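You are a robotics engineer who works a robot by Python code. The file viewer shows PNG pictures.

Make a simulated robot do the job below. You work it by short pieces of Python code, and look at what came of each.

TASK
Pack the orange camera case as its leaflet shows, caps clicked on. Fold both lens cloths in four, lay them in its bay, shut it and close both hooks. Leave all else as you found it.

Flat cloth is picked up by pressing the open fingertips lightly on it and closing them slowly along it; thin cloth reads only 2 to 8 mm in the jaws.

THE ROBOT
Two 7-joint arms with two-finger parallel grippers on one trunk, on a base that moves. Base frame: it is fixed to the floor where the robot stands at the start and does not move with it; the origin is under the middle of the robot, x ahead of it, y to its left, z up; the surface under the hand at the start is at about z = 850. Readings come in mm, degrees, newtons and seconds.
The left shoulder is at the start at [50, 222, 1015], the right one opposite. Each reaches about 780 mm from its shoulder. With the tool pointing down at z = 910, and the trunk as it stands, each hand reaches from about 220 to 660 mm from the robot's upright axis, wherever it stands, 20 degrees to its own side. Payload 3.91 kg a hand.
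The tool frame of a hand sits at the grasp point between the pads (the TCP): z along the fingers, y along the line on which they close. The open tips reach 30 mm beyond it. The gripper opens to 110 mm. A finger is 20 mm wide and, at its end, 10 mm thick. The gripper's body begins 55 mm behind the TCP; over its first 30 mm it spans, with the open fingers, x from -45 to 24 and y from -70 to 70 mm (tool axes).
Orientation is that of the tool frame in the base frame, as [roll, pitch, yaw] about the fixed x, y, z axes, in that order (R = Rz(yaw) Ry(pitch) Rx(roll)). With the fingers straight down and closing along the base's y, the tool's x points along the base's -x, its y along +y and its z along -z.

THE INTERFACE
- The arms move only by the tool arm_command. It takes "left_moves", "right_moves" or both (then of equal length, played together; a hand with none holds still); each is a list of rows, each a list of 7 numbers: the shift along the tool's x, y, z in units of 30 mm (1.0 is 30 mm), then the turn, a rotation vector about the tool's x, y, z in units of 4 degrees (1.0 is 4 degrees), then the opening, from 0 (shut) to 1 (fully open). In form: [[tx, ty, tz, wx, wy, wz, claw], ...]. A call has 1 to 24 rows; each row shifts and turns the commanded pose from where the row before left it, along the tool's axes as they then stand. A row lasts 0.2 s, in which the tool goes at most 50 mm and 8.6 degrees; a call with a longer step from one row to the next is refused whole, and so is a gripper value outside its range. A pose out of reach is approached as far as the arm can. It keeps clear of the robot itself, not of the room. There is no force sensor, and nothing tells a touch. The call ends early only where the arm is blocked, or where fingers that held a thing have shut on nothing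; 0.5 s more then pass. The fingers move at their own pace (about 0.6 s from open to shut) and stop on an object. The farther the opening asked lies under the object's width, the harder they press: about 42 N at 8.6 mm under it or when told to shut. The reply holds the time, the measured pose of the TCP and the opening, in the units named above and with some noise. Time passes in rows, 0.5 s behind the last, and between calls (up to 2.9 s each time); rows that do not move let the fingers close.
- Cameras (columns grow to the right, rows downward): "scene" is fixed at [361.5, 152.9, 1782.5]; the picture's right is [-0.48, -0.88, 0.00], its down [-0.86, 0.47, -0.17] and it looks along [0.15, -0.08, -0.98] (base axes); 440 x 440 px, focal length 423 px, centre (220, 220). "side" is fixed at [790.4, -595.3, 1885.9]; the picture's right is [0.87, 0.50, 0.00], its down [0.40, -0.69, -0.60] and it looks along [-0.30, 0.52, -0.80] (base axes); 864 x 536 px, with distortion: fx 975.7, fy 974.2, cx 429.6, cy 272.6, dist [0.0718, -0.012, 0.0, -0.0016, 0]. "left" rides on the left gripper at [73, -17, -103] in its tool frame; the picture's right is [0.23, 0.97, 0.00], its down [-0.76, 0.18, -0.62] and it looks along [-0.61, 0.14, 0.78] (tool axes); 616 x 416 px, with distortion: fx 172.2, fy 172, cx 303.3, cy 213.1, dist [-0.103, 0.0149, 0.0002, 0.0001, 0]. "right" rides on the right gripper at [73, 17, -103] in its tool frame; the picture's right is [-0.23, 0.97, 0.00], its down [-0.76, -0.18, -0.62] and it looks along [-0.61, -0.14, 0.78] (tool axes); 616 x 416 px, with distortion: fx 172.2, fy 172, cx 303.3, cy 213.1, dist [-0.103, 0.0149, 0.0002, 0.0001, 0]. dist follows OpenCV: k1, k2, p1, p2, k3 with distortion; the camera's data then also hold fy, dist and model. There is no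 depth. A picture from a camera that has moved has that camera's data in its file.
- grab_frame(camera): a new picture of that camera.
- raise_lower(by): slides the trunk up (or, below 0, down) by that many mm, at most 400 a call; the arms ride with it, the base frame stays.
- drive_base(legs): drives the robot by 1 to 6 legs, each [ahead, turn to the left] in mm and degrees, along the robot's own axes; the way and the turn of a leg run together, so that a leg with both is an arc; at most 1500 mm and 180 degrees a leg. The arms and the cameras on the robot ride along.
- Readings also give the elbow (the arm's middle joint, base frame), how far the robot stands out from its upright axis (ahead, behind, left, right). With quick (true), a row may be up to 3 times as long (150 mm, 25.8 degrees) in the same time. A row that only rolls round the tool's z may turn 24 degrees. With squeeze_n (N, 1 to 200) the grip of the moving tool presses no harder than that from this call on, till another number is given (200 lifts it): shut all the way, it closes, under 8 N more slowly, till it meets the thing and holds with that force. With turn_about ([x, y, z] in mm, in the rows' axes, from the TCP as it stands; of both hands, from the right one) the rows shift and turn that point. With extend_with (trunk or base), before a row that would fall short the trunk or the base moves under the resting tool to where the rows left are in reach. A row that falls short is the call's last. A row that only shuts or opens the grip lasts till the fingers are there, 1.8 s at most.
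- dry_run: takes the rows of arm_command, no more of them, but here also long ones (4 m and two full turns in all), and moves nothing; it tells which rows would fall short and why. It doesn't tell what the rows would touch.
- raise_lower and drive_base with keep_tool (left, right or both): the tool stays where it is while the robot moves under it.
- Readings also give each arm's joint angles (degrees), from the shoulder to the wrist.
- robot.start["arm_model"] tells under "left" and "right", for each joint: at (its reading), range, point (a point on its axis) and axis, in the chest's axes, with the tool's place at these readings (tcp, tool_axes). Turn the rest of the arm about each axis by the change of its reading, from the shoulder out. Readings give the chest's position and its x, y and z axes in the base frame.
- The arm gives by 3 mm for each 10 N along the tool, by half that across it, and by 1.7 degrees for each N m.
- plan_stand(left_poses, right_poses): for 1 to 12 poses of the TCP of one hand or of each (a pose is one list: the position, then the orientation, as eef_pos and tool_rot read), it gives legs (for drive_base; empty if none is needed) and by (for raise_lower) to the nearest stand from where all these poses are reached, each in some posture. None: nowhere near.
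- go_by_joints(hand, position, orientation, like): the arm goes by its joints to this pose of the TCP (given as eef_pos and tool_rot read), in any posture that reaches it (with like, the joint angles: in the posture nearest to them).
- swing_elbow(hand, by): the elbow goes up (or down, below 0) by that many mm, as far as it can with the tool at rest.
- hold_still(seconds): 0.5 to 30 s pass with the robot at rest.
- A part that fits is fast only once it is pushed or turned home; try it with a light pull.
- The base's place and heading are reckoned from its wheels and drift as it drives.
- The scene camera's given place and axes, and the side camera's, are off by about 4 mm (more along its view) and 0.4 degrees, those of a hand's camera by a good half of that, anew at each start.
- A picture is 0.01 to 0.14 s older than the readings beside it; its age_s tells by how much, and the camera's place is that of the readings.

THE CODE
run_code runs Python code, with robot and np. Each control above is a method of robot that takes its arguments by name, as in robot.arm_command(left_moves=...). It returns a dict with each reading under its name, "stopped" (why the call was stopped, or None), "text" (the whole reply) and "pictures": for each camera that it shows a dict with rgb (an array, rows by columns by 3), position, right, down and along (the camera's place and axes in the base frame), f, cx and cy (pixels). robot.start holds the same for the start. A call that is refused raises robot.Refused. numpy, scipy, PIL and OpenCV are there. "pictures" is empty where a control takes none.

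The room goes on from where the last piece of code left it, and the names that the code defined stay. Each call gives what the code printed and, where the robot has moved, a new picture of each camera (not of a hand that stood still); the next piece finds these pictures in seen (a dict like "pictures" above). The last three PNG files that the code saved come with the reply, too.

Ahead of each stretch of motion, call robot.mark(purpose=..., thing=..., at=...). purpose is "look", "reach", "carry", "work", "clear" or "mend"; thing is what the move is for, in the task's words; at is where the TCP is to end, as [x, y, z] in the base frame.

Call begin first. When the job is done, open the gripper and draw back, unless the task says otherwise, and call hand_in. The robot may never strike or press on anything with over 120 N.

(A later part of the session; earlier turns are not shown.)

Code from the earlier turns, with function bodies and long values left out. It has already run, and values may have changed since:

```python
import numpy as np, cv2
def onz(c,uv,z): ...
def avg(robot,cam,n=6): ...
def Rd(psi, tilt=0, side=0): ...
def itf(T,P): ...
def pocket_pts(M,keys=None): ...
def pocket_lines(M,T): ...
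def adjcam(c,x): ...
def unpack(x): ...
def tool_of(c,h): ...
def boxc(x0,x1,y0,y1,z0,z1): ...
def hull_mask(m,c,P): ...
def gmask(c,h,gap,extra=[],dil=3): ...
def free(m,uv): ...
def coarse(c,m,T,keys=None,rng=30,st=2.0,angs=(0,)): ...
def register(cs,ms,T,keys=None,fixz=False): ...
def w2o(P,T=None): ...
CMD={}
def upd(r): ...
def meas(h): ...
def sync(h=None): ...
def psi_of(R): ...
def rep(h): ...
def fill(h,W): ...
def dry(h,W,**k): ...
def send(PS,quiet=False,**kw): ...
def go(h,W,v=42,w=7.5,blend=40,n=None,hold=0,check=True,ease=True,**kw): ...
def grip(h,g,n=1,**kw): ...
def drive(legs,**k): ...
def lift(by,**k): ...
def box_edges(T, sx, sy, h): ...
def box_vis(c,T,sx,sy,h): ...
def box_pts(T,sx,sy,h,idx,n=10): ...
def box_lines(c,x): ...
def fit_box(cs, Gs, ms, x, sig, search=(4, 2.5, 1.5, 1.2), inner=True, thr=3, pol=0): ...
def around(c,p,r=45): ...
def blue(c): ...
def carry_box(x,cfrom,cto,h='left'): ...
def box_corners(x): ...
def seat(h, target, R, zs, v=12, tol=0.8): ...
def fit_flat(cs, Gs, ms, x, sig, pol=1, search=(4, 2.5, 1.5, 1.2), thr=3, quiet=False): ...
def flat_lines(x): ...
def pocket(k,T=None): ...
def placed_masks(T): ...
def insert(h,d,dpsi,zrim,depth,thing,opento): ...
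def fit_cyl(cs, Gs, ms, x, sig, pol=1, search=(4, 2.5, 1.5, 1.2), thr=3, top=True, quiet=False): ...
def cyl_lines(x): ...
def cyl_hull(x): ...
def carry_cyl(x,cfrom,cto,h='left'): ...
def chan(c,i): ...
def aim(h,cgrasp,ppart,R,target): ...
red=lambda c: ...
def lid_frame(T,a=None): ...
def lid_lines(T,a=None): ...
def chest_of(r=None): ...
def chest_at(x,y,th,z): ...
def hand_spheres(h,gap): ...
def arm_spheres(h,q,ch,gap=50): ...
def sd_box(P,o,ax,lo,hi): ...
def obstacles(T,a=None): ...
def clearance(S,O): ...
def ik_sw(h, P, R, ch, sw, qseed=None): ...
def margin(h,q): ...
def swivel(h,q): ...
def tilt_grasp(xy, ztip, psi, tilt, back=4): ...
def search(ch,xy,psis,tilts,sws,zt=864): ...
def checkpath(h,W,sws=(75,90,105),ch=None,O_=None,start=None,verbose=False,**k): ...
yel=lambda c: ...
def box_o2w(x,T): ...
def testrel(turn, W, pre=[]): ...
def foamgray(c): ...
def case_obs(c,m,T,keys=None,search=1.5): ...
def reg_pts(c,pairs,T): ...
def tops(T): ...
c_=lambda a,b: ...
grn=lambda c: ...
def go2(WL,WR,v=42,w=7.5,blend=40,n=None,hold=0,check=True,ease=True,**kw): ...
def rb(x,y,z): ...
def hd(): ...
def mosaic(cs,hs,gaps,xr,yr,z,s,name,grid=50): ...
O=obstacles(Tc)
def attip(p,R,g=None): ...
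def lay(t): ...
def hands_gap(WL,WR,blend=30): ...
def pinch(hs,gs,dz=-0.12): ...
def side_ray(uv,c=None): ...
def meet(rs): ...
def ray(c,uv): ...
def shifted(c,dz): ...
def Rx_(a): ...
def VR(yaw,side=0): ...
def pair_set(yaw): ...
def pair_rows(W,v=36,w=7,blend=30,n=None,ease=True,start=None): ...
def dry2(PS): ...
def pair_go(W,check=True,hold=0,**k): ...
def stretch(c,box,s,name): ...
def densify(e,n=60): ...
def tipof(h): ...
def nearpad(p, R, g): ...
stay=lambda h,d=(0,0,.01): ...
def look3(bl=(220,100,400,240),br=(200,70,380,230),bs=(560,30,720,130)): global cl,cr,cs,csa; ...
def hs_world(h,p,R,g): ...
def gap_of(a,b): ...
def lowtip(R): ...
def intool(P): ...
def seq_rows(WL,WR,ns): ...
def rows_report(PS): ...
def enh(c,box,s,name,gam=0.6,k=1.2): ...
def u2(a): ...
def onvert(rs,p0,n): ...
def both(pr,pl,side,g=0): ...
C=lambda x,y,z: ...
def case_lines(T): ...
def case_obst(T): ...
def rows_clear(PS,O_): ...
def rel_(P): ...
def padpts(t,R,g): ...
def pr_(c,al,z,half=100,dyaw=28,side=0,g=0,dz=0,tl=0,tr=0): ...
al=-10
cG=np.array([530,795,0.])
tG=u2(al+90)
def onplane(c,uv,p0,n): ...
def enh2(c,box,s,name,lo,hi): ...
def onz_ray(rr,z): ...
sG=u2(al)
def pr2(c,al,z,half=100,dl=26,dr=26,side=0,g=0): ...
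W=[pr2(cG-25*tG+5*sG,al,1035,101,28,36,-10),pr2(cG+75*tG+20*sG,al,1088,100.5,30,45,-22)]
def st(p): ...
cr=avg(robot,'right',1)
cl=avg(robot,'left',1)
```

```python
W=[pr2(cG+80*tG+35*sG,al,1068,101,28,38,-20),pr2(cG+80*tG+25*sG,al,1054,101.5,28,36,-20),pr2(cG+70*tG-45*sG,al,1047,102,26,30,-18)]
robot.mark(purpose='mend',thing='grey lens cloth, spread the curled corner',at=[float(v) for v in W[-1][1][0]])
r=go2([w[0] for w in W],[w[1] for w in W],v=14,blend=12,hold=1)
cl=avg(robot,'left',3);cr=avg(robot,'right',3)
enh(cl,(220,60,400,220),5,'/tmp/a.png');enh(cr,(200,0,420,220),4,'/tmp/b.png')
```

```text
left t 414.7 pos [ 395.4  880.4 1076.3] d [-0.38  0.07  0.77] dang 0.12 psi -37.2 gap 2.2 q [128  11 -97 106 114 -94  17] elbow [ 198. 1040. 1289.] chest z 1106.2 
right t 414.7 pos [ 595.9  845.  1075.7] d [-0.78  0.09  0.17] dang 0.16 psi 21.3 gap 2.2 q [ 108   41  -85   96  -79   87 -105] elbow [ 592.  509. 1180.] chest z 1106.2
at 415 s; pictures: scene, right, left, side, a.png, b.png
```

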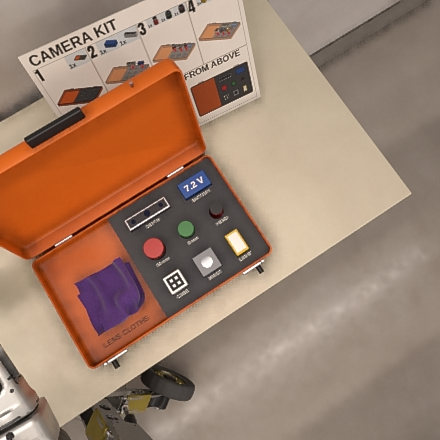

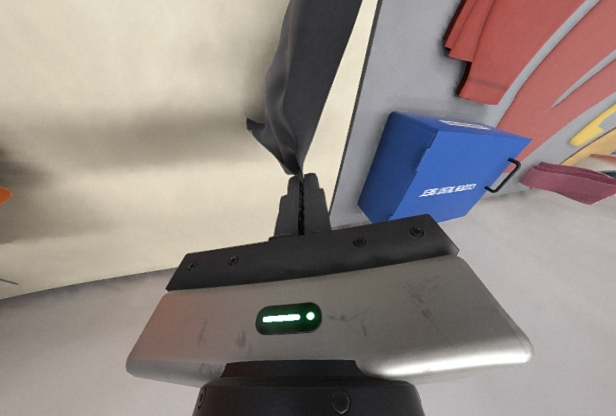

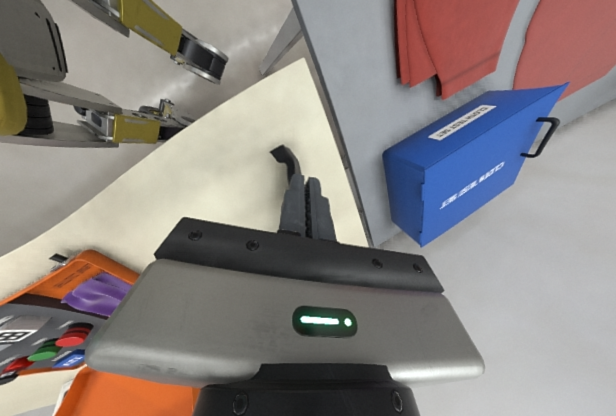

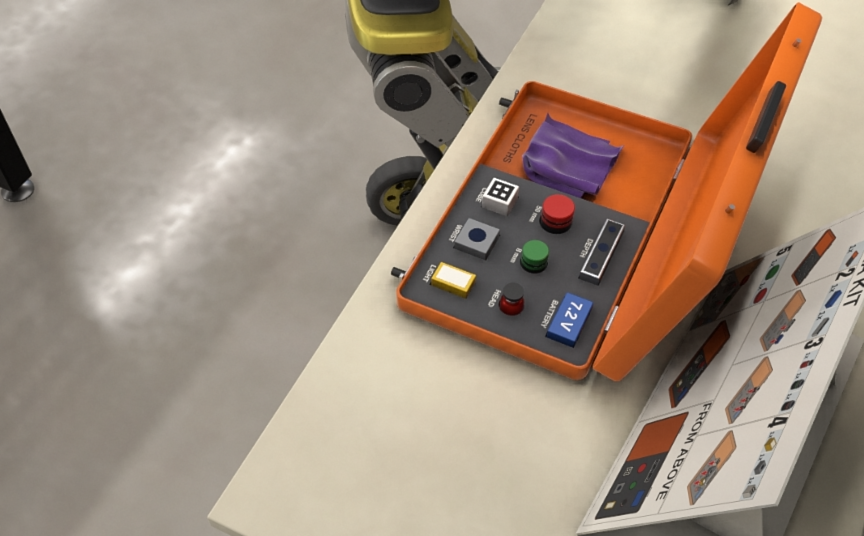

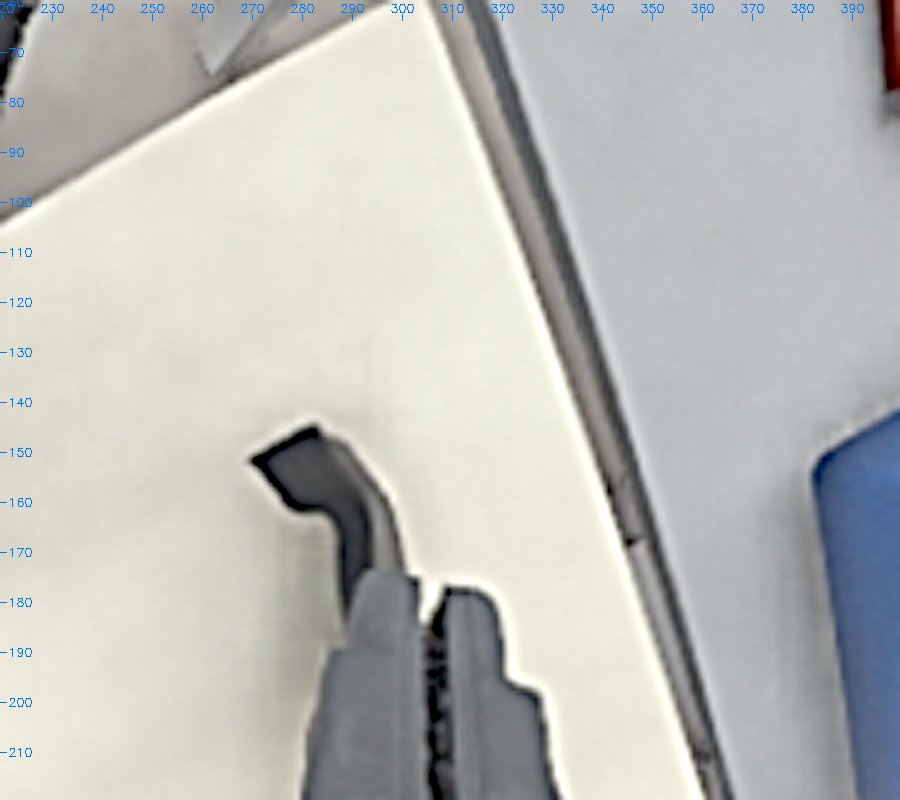

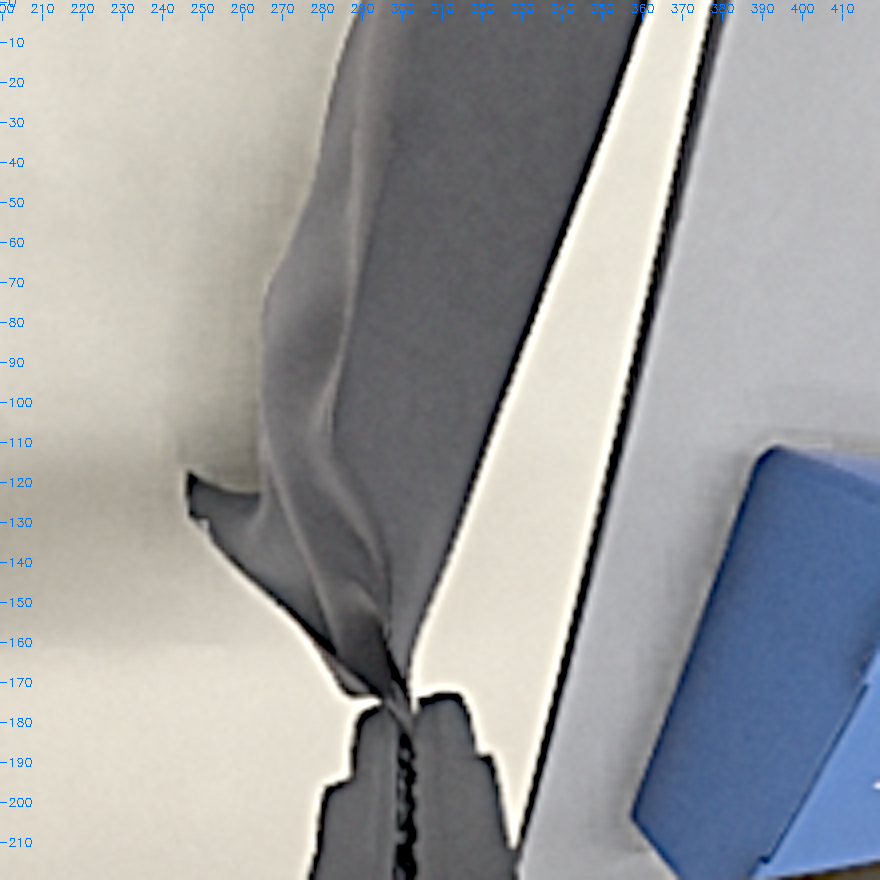

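```python
cr=avg(robot,'right',6);cl=avg(robot,'left',6);cs=avg(robot,'side',4)
for z in (851,865):
    print(z,[st(onz(cr,uv,z)).tolist() for uv in [(247,118),(247,128),(255,122),(265,122),(266,75),(280,35),(289,0)]])
    print(z,[st(onz(cl,uv,z)).tolist() for uv in [(269,152),(283,145),(278,161),(287,163),(288,180)]])
print(st(tipof('left')),st(tipof('right')))
enh(cs,(690,0,770,30),12,'/tmp/c.png');enh(cr,(230,80,320,190),9,'/tmp/b.png')
for uv in [(730,2),(738,2)]: print(uv,st(onz_ray(side_ray(uv),852)))
```

```text
851 [[55.0, 32.0, 851.0], [71.0, 34.0, 851.0], [59.0, 45.0, 851.0], [56.0, 62.0, 851.0], [-12.0, 51.0, 851.0], [-64.0, 60.0, 851.0], [-103.0, 62.0, 851.0]]
851 [[-132.0, 61.0, 851.0], [-135.0, 90.0, 851.0], [-110.0, 72.0, 851.0], [-100.0, 87.0, 851.0], [-65.0, 79.0, 851.0]]
865 [[52.0, 31.0, 865.0], [68.0, 33.0, 865.0], [56.0, 44.0, 865.0], [53.0, 59.0, 865.0], [-12.0, 49.0, 865.0], [-62.0, 57.0, 865.0], [-99.0, 60.0, 865.0]]
865 [[-135.0, 60.0, 865.0], [-139.0, 88.0, 865.0], [-114.0, 71.0, 865.0], [-105.0, 86.0, 865.0], [-71.0, 78.0, 865.0]]
[-147.   70. 1047.] [  57.   70. 1047.]
(730, 2) [ 53.  45. 852.]
(738, 2) [ 63.  53. 852.]
at 415 s; pictures: c.png, b.png
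```

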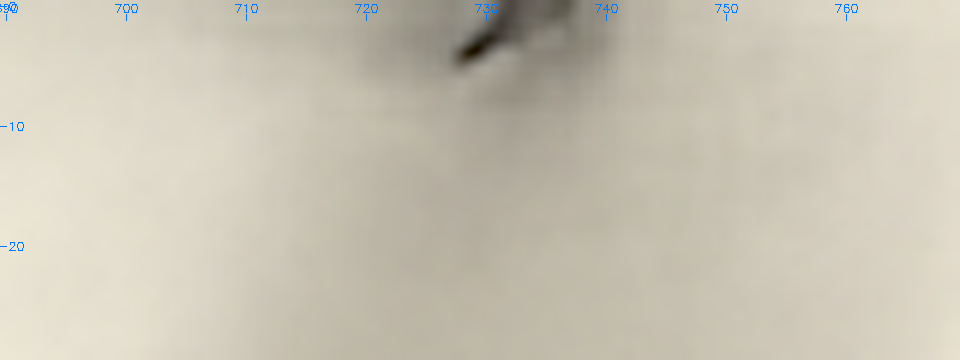

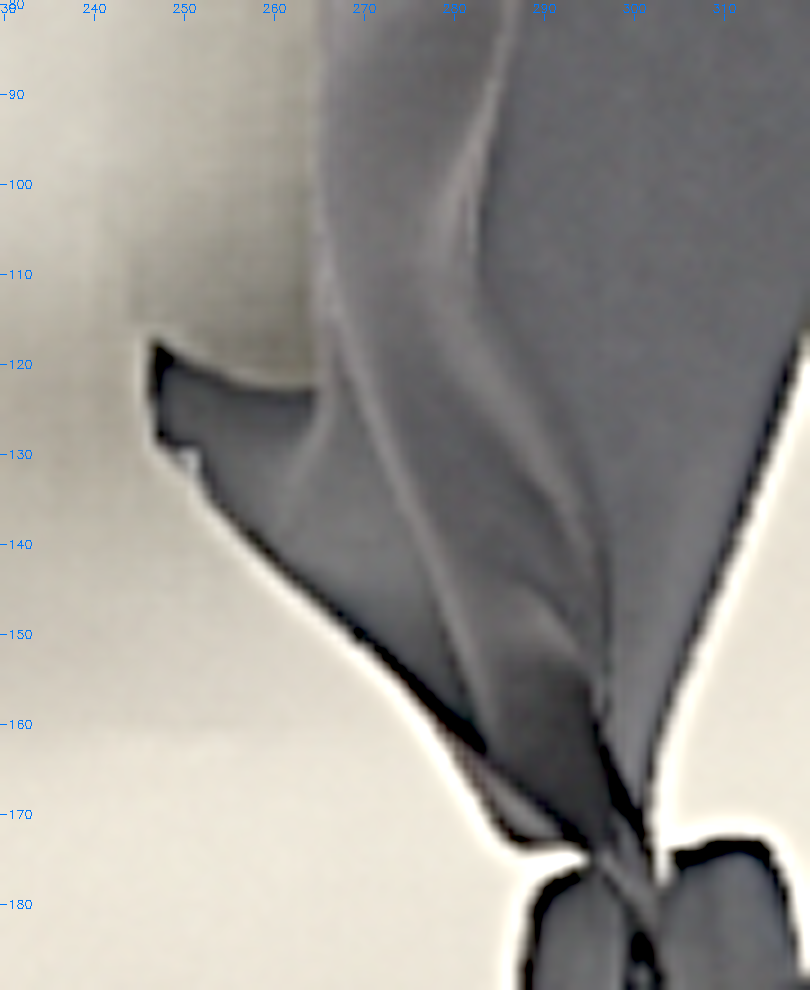

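```python
def pr3(c,al,z,half=102,dl=26,dr=26,sl=0,sr=0,tl=0,tr=0,g=0,dz=0):
    a=pr_(c,al,z,half=half,dyaw=dl,side=sl,g=g,tl=tl,dz=dz)[0];b=pr_(c,al,z,half=half,dyaw=dr,side=sr,g=g,tr=tr)[1];return a,b
for (dl,dr,sl,sr,tl,tr) in [(26,26,-10,-10,10,28),(20,26,0,-15,10,30),(15,35,0,-15,10,30),(15,35,5,-20,5,35),(10,20,0,-20,10,30)]:
    w=pr3(cG+95*tG+0*sG,al,1088,102,dl,dr,sl,sr,tl,tr)
    PS=seq_rows([w[0]],[w[1]],[8])
    print((dl,dr,sl,sr,tl,tr),dry2(PS)[:200],hands_gap([w[0]],[w[1]])[-1],np.round(w[1][1][:,2]@np.c_[sG,tG,[0,0,1]],2))
    w2=pr3(cG-85*tG+0*sG,al,957,102,dl,dr,sl,sr,tl,tr)
    PS=seq_rows([w[0],w2[0]],[w[1],w2[1]],[8,10]);print('   ',dry2(PS)[:200])
```

```text
(26, 26, -10, -10, 10, 28) every row is in reach 34.0 [ 0.42  0.36 -0.83]
    every row is in reach
(20, 26, 0, -15, 10, 30) every row is in reach 51.0 [ 0.45  0.44 -0.78]
    every row is in reach
(15, 35, 0, -15, 10, 30) every row is in reach 64.0 [ 0.41  0.5  -0.76]
    every row is in reach
(15, 35, 5, -20, 5, 35) every row is in reach 55.0 [ 0.47  0.59 -0.66]
    right hand would fall short: row 17, 18 (row 17: joint 4 at its end (1 is at the shoulder); short by 18.0 mm and 0.0 degrees; the last pose is in reach with the trunk moved by -100.0 mm; with extend_w
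(10, 20, 0, -20, 10, 30) every row is in reach 45.0 [ 0.47  0.46 -0.76]
    every row is in reach
at 415 s; pictures: scene, side
```

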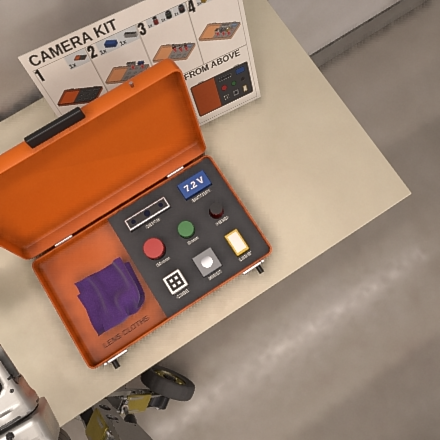

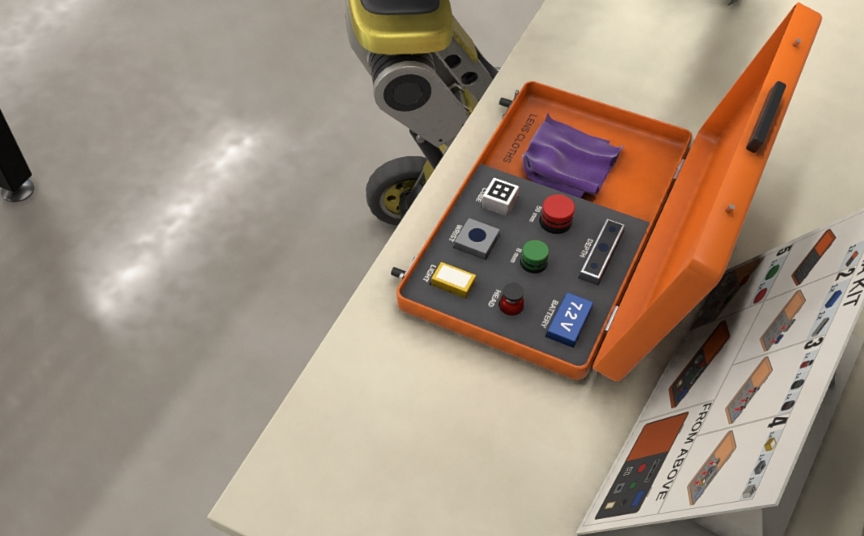

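```python
w=pr3(cG+90*tG+0*sG,al,1086,101,20,26,0,-8,9,31)
print(hands_gap([w[0]],[w[1]]))
robot.mark(purpose='mend',thing='grey lens cloth, swing the side edge flat',at=[float(v) for v in w[1][0]])
r=go2([w[0]],[w[1]],v=14,w=5,hold=3)
cl=avg(robot,'left',1);cr=avg(robot,'right',1)
enh(cl,(220,60,400,220),5,'/tmp/a.png');enh(cr,(200,0,420,220),4,'/tmp/b.png')
```

```text
[61. 59. 57. 55. 54. 52. 51. 49. 48. 47. 46. 45. 44. 43. 42. 41. 40. 39. 39. 38. 38. 38. 37. 37. 37. 38. 38. 38. 39. 40.]
left t 416.9 pos [ 441.9  903.6 1116.1] d [-0.2   0.08  0.47] dang 0.38 psi -29.9 gap 2.2 q [122  19 -92  93 120 -88   8] elbow [ 182. 1079. 1259.] chest z 1106.6 
right t 416.9 pos [ 629.5  858.7 1110.8] d [-0.13  0.32  0.28] dang 0.22 psi 16.3 gap 2.2 q [ 115   35  -92  100 -101   90  -93] elbow [ 581.  530. 1215.] chest z 1106.6
at 418 s; pictures: scene, right, left, side, a.png, b.png
```

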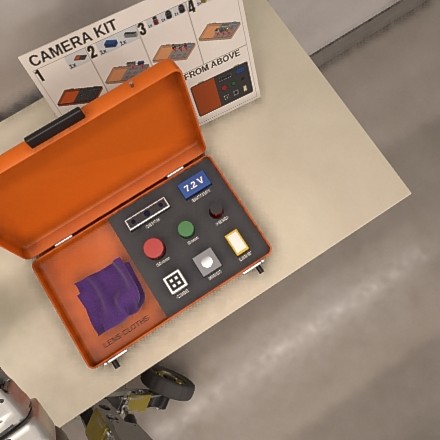

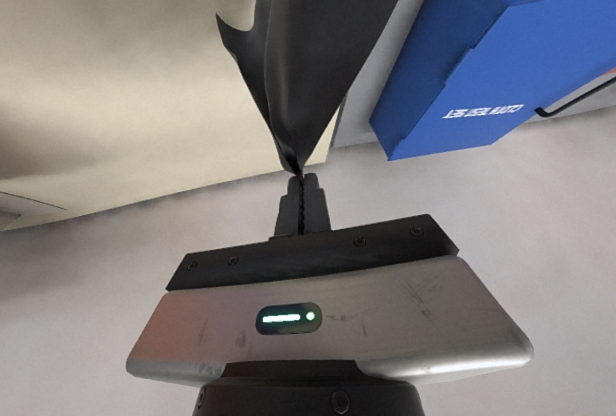

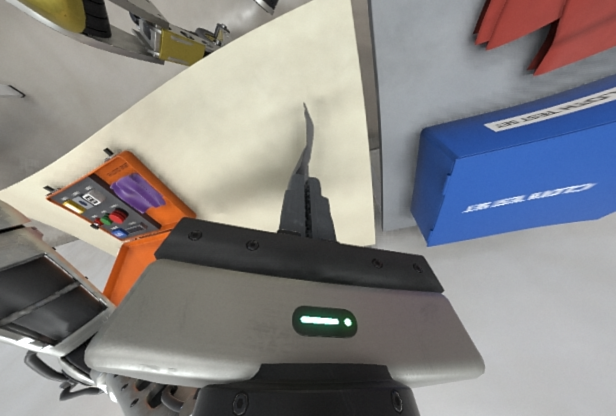

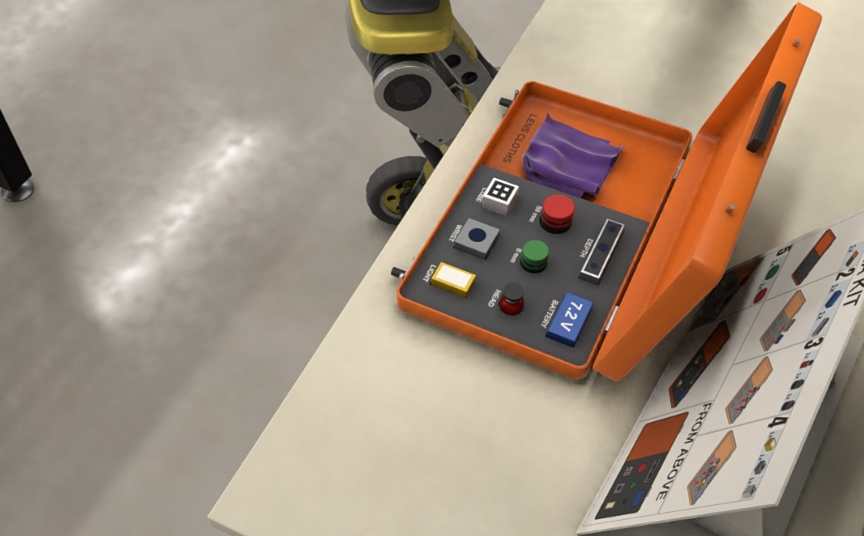

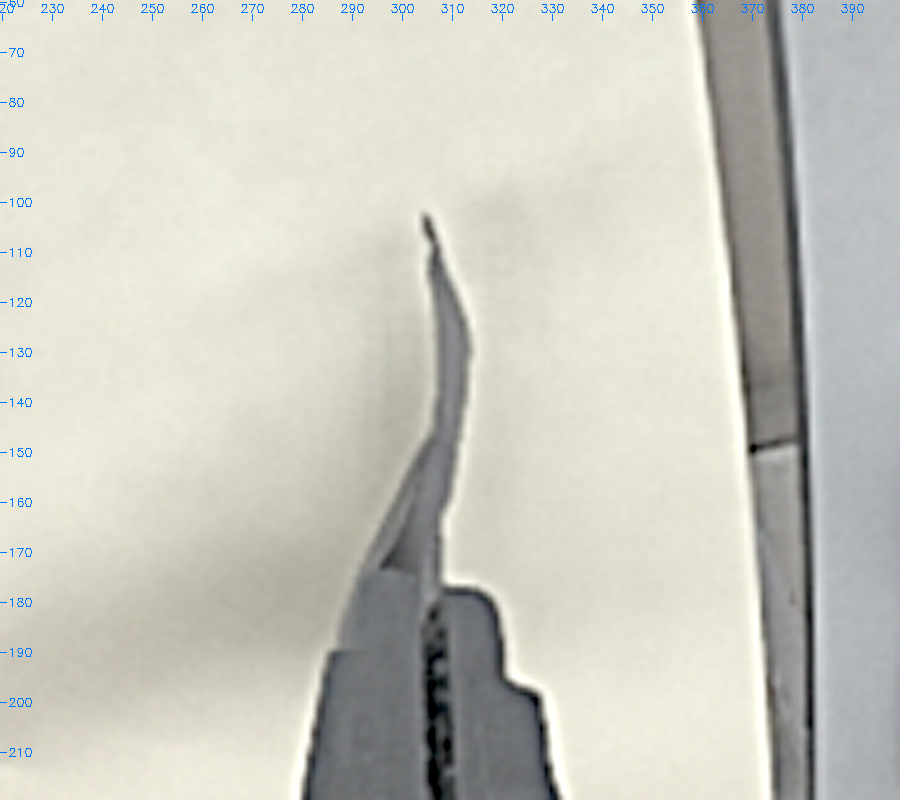

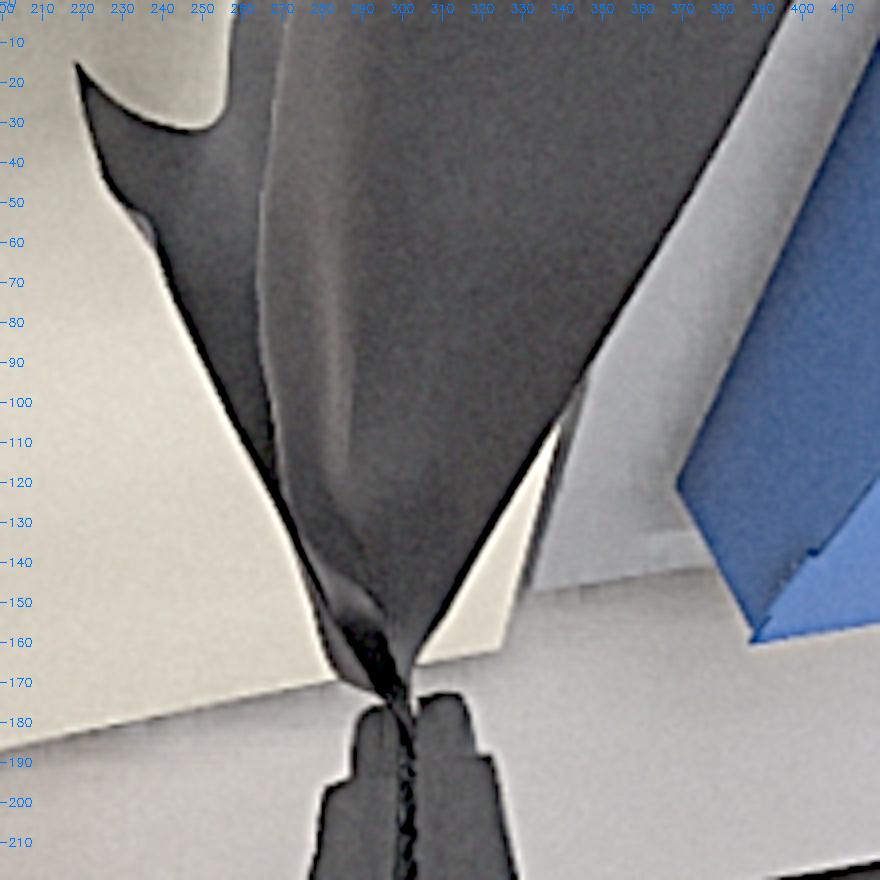

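```python
cr=avg(robot,'right',2);cl=avg(robot,'left',2)
for z in (870,):
    print(z,[st(onz(cr,uv,z)).tolist() for uv in [(218,15),(232,28),(248,32),(256,27),(258,0)]], st(onz(cl,(305,102),z)))
print(st(tipof('left')),st(tipof('right')))
enh(cr,(210,0,330,190),6,'/tmp/b.png',gam=0.45)
```

```text
870 [[63.0, 32.0, 870.0], [74.0, 47.0, 870.0], [75.0, 66.0, 870.0], [69.0, 76.0, 870.0], [44.0, 77.0, 870.0]] [-119.   89.  870.]
[-101.   90. 1086.] [ 101.   90. 1086.]
at 418 s; pictures: b.png
```

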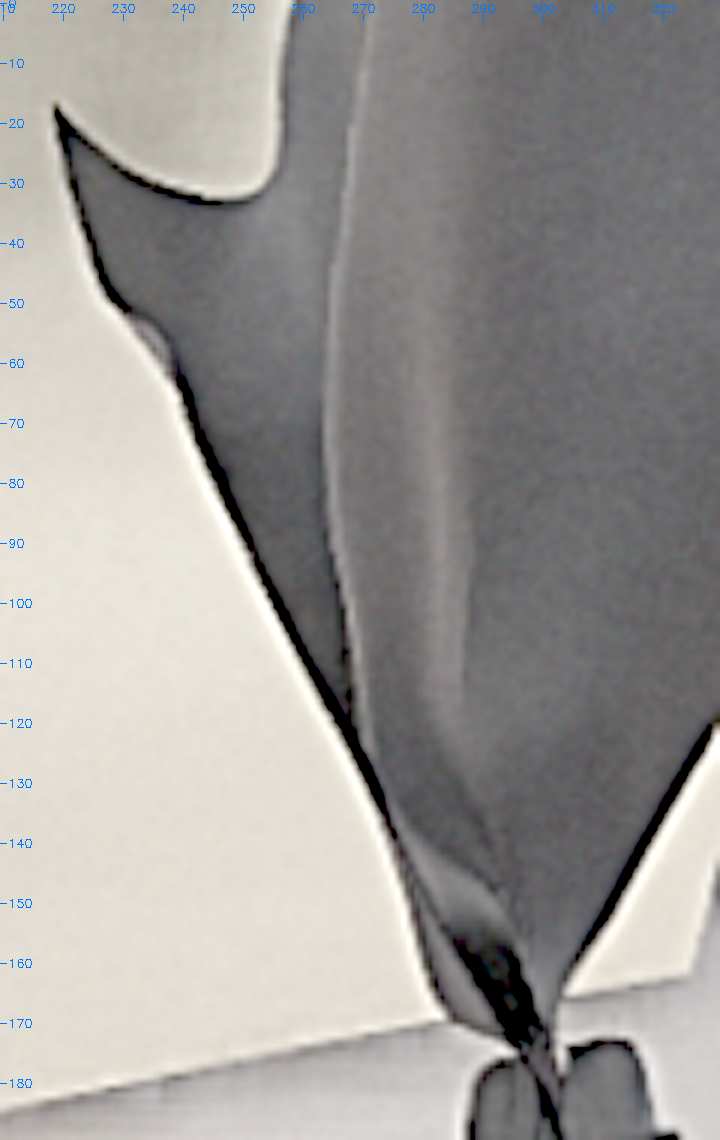

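```python
W=[pr3(cG-135*tG+0*sG,al,1084,101,26,30,0,0,3,8),pr3(cG-125*tG,al,1058,101,28,32,0,0,0,3),pr3(cG-60*tG,al,1022,101,30,35,4,4,0,0),pr3(cG+100*tG,al,868,101,36,40,8,8,0,0)]
WL=[w[0] for w in W];WR=[w[1] for w in W]
print(hands_gap(WL,WR))
PS=seq_rows(WL,WR,[8,3,4,8]);print(dry2(PS)[:400]);print(rows_clear(PS,O))
```

```text
[40. 39. 38. 38. 38. 39. 40. 42. 44. 46. 48. 50. 51. 54. 56. 58. 60. 62. 63. 63. 64. 64. 65. 65. 66. 66. 67. 67. 67. 68.]
every row is in reach
[('left', [(445, 'lid left'), (424, 'lid left'), (404, 'lid left'), (386, 'lid left'), (368, 'lid left'), (352, 'lid left'), (338, 'lid left'), (325, 'lid left'), (322, 'lid left'), (320, 'lid left'), (317, 'lid left'), (323, 'lid left'), (330, 'lid left'), (337, 'lid left'), (345, 'lid left'), (354, 'lid left'), (364, 'lid left'), (374, 'lid left'), (386, 'lid left'), (399, 'lid left'), (412, 'lid left'), (426, 'lid left'), (441, 'lid left')]), ('right', [(280, 'lid front'), (257, 'lid front'), (234, 'lid front'), (213, 'lid front'), (191, 'lid front'), (171, 'lid front'), (152, 'lid front'), (134, 'lid front'), (132, 'lid front'), (132, 'lid front'), (131, 'lid front'), (143, 'lid front'), (156, 'lid left'), (170, 'lid left'), (183, 'lid left'), (200, 'lid left'), (217, 'lid left'), (235, 'lid left'), (254, 'lid left'), (269, 'wall'), (264, 'wall'), (259, 'wall'), (254, 'wall')])]
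at 418 s; pictures: scene, side
```

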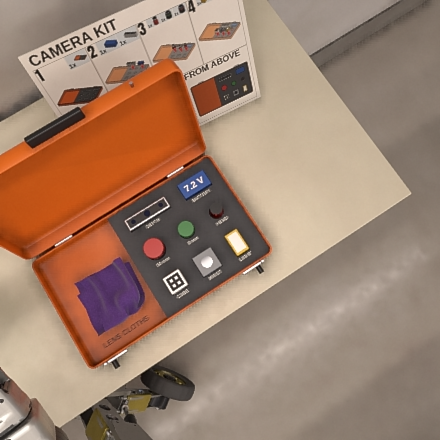

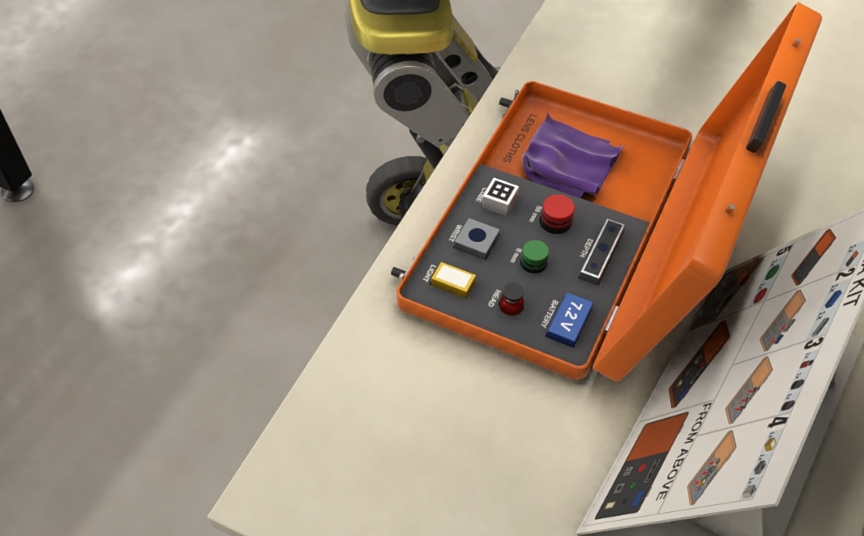

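```python
robot.mark(purpose='mend',thing='grey lens cloth, spread it flat',at=[float(v) for v in WL[-1][0]])
r=go2(WL,WR,v=24,w=5,blend=20,hold=1)
cl=avg(robot,'left',3);cr=avg(robot,'right',3);cs=avg(robot,'side',3)
mosaic([cr,cl],['right','left'],[2.2,2.2],(360,720),(620,980),850.5,2.7,'/tmp/m.png',50)
enh(cs,(600,0,800,90),5,'/tmp/c.png')
```

```text
left t 424.3 pos [448.5 914.7 898.5] d [-0.12 -0.43  0.79] dang 0.44 psi -46.3 gap 2.2 q [ 101   17 -108   95  107  -72  -10] elbow [ 222. 1096. 1157.] chest z 1105.9 
right t 424.3 pos [647.4 880.1 897.4] d [-0.16  0.05 -0.31] dang 0.37 psi 30.0 gap 2.2 q [  92   19  -99   62  -84   92 -130] elbow [ 580.  627. 1115.] chest z 1105.9
at 424 s; pictures: scene, right, left, side, m.png, c.png
```

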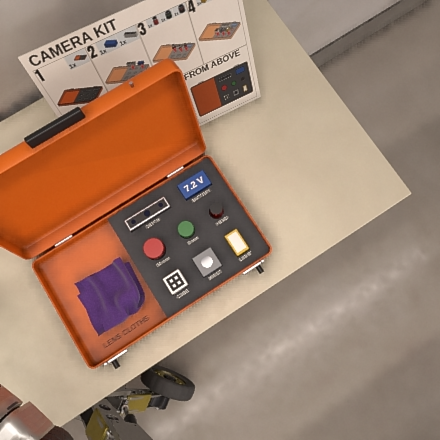

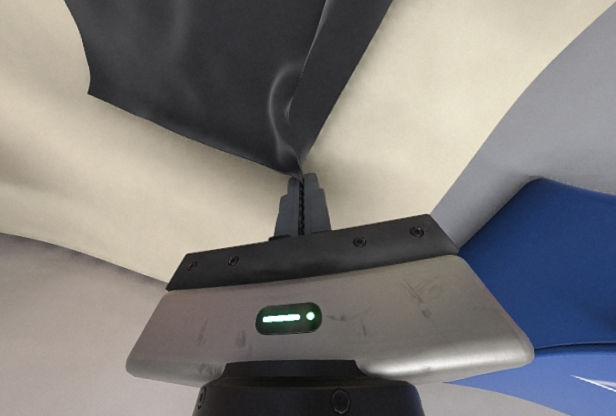

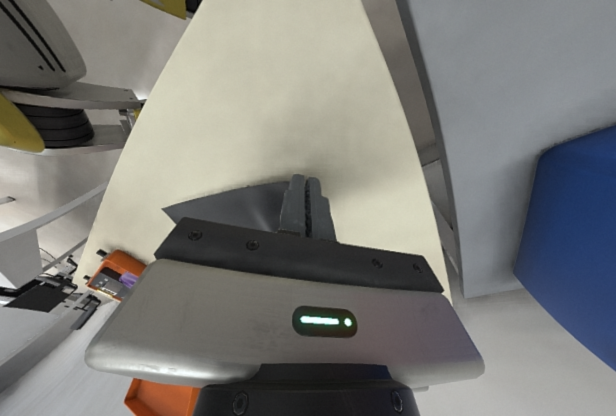

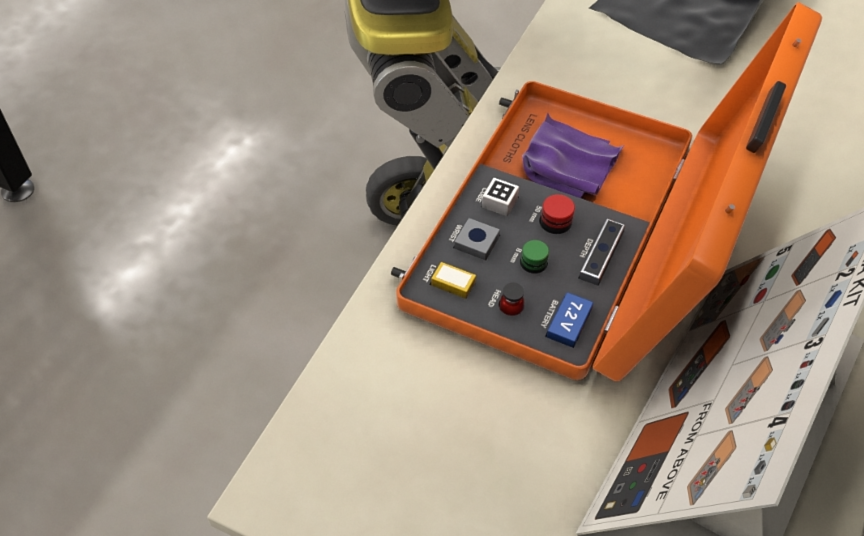

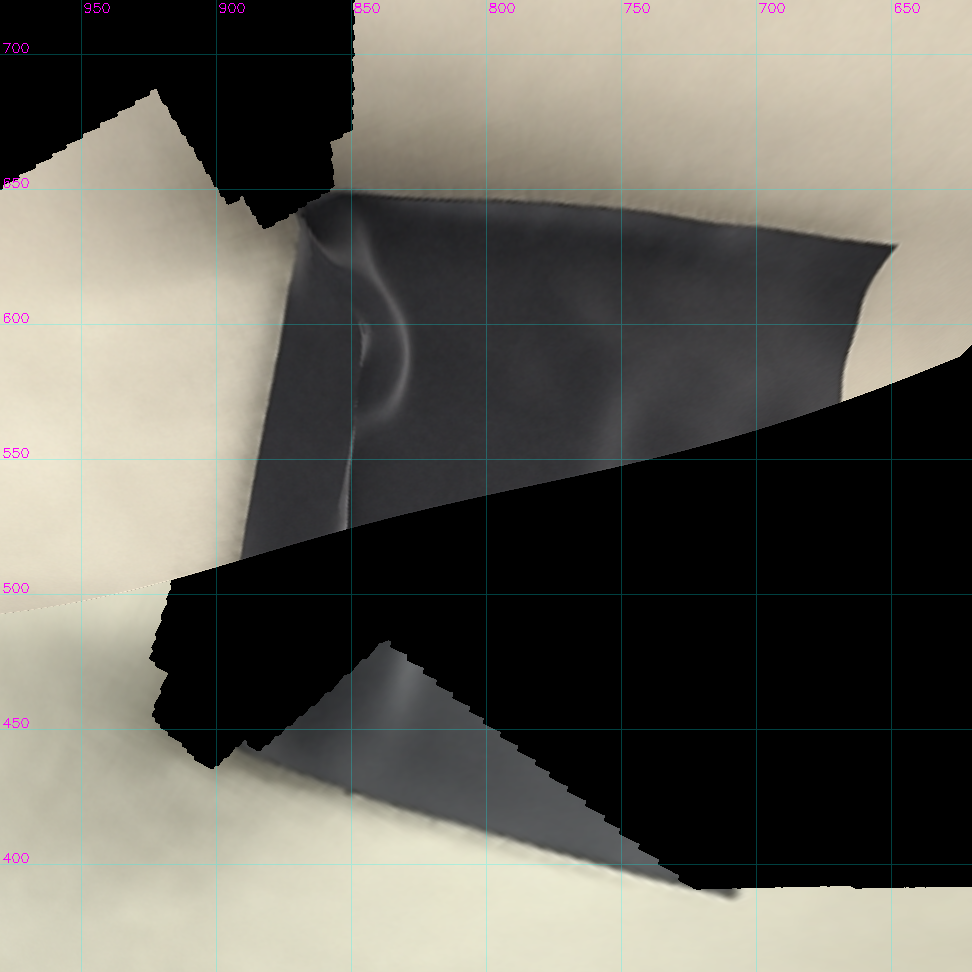

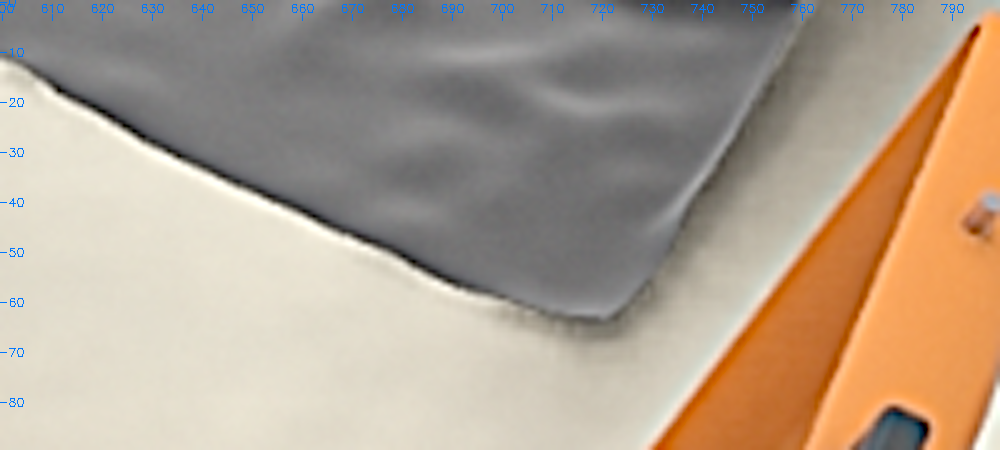

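```python
robot.mark(purpose='clear',thing='grey lens cloth, let go of its corners',at=[float(v) for v in CMD['left'][0]+[0,0,35]])
a0=pr3(cG+101*tG,al,868,101,36,40,8,8,0,0,g=14);a1=pr3(cG+106*tG,al,872,102,36,40,8,8,0,0,g=26);a2=pr3(cG+112*tG,al,905,104,32,36,6,6,0,0,g=32)
PS=seq_rows([a0[0],a1[0],a2[0]],[a0[1],a1[1],a2[1]],[2,2,2]);r=send(PS)
robot.mark(purpose='reach',thing='grey lens cloth, midline at both side edges',at=[float(v) for v in cG-108*sG+[0,0,1010]])
b1=pr3(cG+90*tG,al,950,106,22,24,3,3,0,0,g=40);b2=pr3(cG+0*tG,al,985,108,0,0,0,0,0,0,g=46)
r=go2([b1[0],b2[0]],[b1[1],b2[1]],v=36)
cl=avg(robot,'left',4);cr=avg(robot,'right',4);cs=avg(robot,'side',3)
mosaic([cr,cl],['right','left'],[46,46],(360,720),(620,980),850.5,2.7,'/tmp/m.png',50)
mosaic([cl,cr],['left','right'],[46,46],(360,720),(620,980),850.5,2.7,'/tmp/m2.png',50)
```

```text
left t 431.0 pos [447.3 926.3 935.9] d [-0.27 -0.15  1.06] dang 0.10 psi -42.1 gap 32.4 q [ 106   18 -106   96  110  -75   -7] elbow [ 212. 1097. 1181.] chest z 1105.2 
right t 431.0 pos [652.5 890.7 935.7] d [0.09 0.37 0.86] dang 0.29 psi 25.9 gap 32.4 q [  96   17  -97   59  -83   94 -128] elbow [ 576.  633. 1132.] chest z 1105.2 
left t 433.0 pos [ 423.4  813.4 1015.5] d [-0.24 -0.35  0.5 ] dang 0.17 psi -10.1 gap 46.7 q [ 122    4 -101  101  120  -77   42] elbow [ 237. 1026. 1260.] chest z 1106.2 
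right t 433.0 pos [ 635.9  776.7 1015.4] d [-0.46  0.45  0.4 ] dang 0.37 psi -10.3 gap 44.3 q [107  44 -96  92 -78  96 -84] elbow [ 594.  494. 1172.] chest z 1106.2
at 433 s; pictures: scene, right, left, side, m.png, m2.png
```

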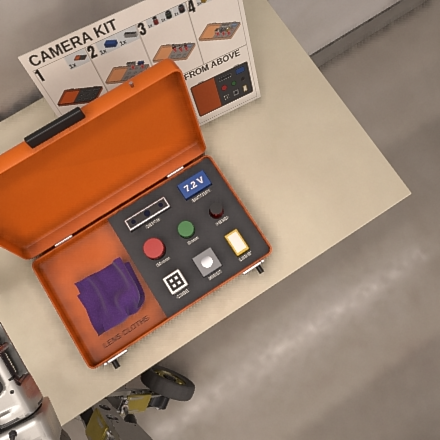

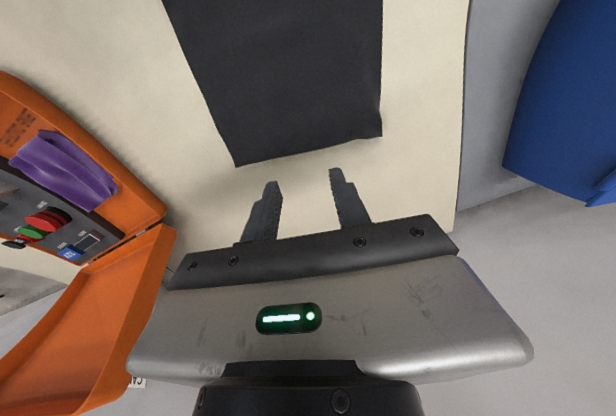

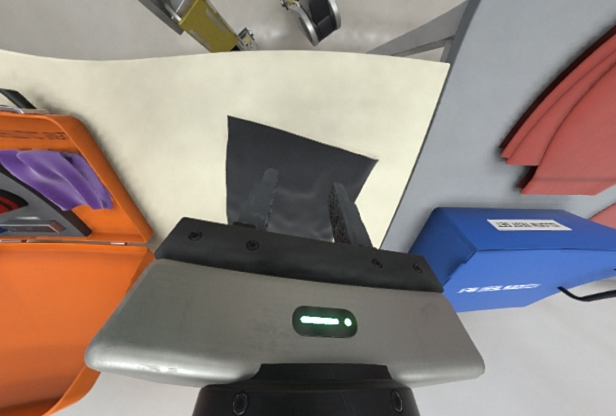

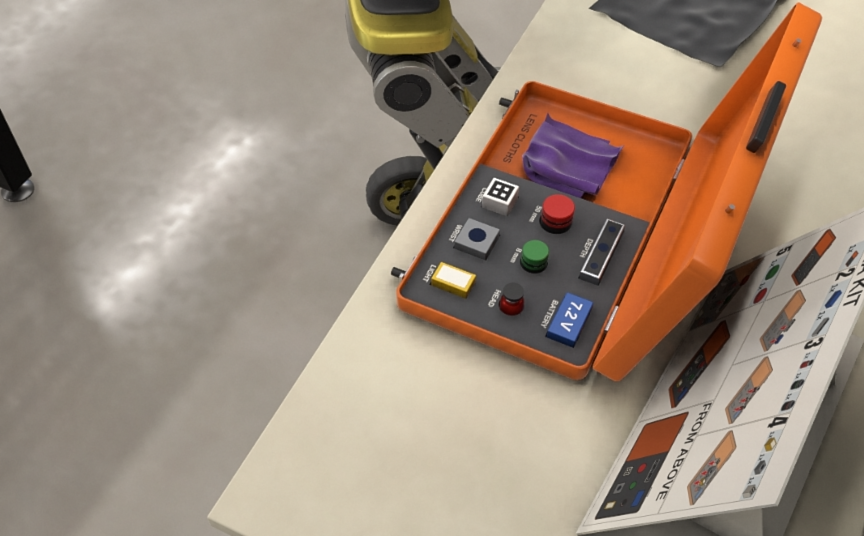

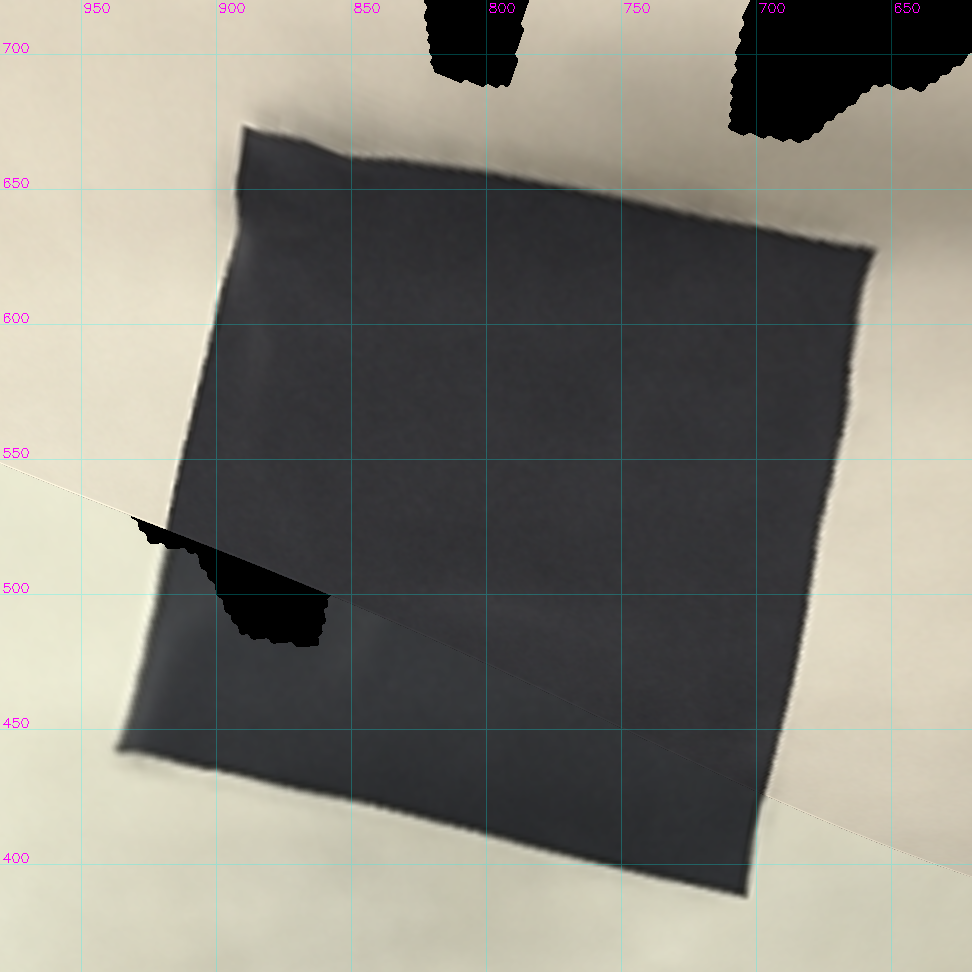

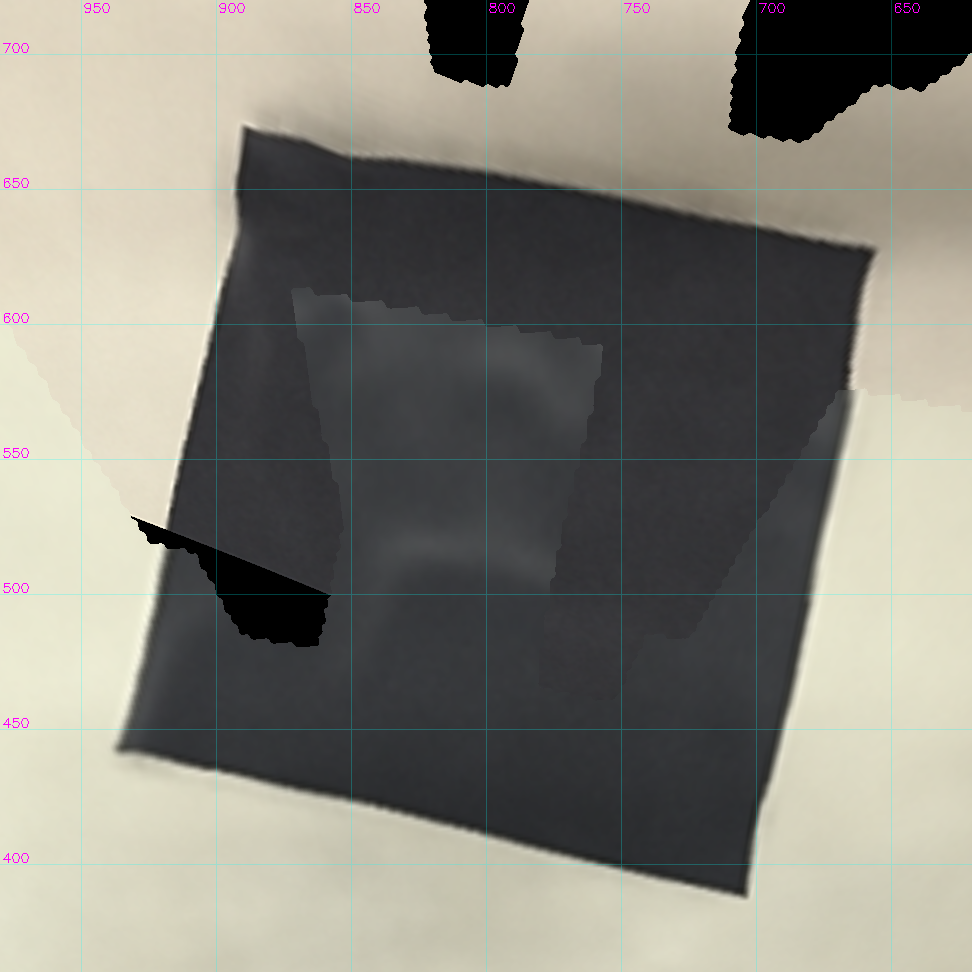

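```python
al=-11.5;sG=u2(al);tG=u2(al+90)
pL=np.array([430.3,827.1,0]);pR=np.array([641.8,785.0,0]);Rm=Rd(al,0,0)
WL=[attip(pL+[0,0,880],Rm,47),attip(pL+[0,0,856],Rm,47)];WR=[attip(pR+[0,0,880],Rm,47),attip(pR+[0,0,856],Rm,47)]
print(hands_gap(WL,WR)[[0,-1]])
robot.mark(purpose='reach',thing='grey lens cloth, midline at both side edges',at=[float(v) for v in pL+[0,0,880]])
PS={}
r=go2(WL,WR,v=32,blend=10)
r=send(seq_rows([attip(pL+[0,0,849.6],Rm,47)],[attip(pR+[0,0,849.6],Rm,47)],[2]))
cl=avg(robot,'left',2);cr=avg(robot,'right',2)
enh(cl,(220,100,400,240),5,'/tmp/a.png');enh(cr,(220,100,400,240),5,'/tmp/b.png')
```

```text
[68. 68.]
left t 434.9 pos [430.1 826.9 886.6] d [-0.2 -0.2  0.6] dang 0.28 psi -11.3 gap 46.7 q [ 110    1 -114  102  106  -64   44] elbow [ 268. 1031. 1199.] chest z 1105.9 
right t 434.9 pos [641.9 785.2 886.2] d [0.1 0.2 0.2] dang 0.22 psi -11.5 gap 44.3 q [  94   43 -101   93  -88   81  -83] elbow [ 601.  502. 1118.] chest z 1105.9 
left t 435.8 pos [429.9 827.  881.6] d [-0.4 -0.1  2. ] dang 0.24 psi -11.3 gap 46.7 q [ 109    1 -115  102  106  -63   44] elbow [ 269. 1031. 1196.] chest z 1106.0 
right t 435.8 pos [641.8 785.4 881.5] d [0.  0.4 1.9] dang 0.22 psi -11.5 gap 44.3 q [  93   43 -101   92  -88   81  -83] elbow [ 601.  503. 1116.] chest z 1106.0
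at 436 s; pictures: scene, right, left, side, a.png, b.png
```

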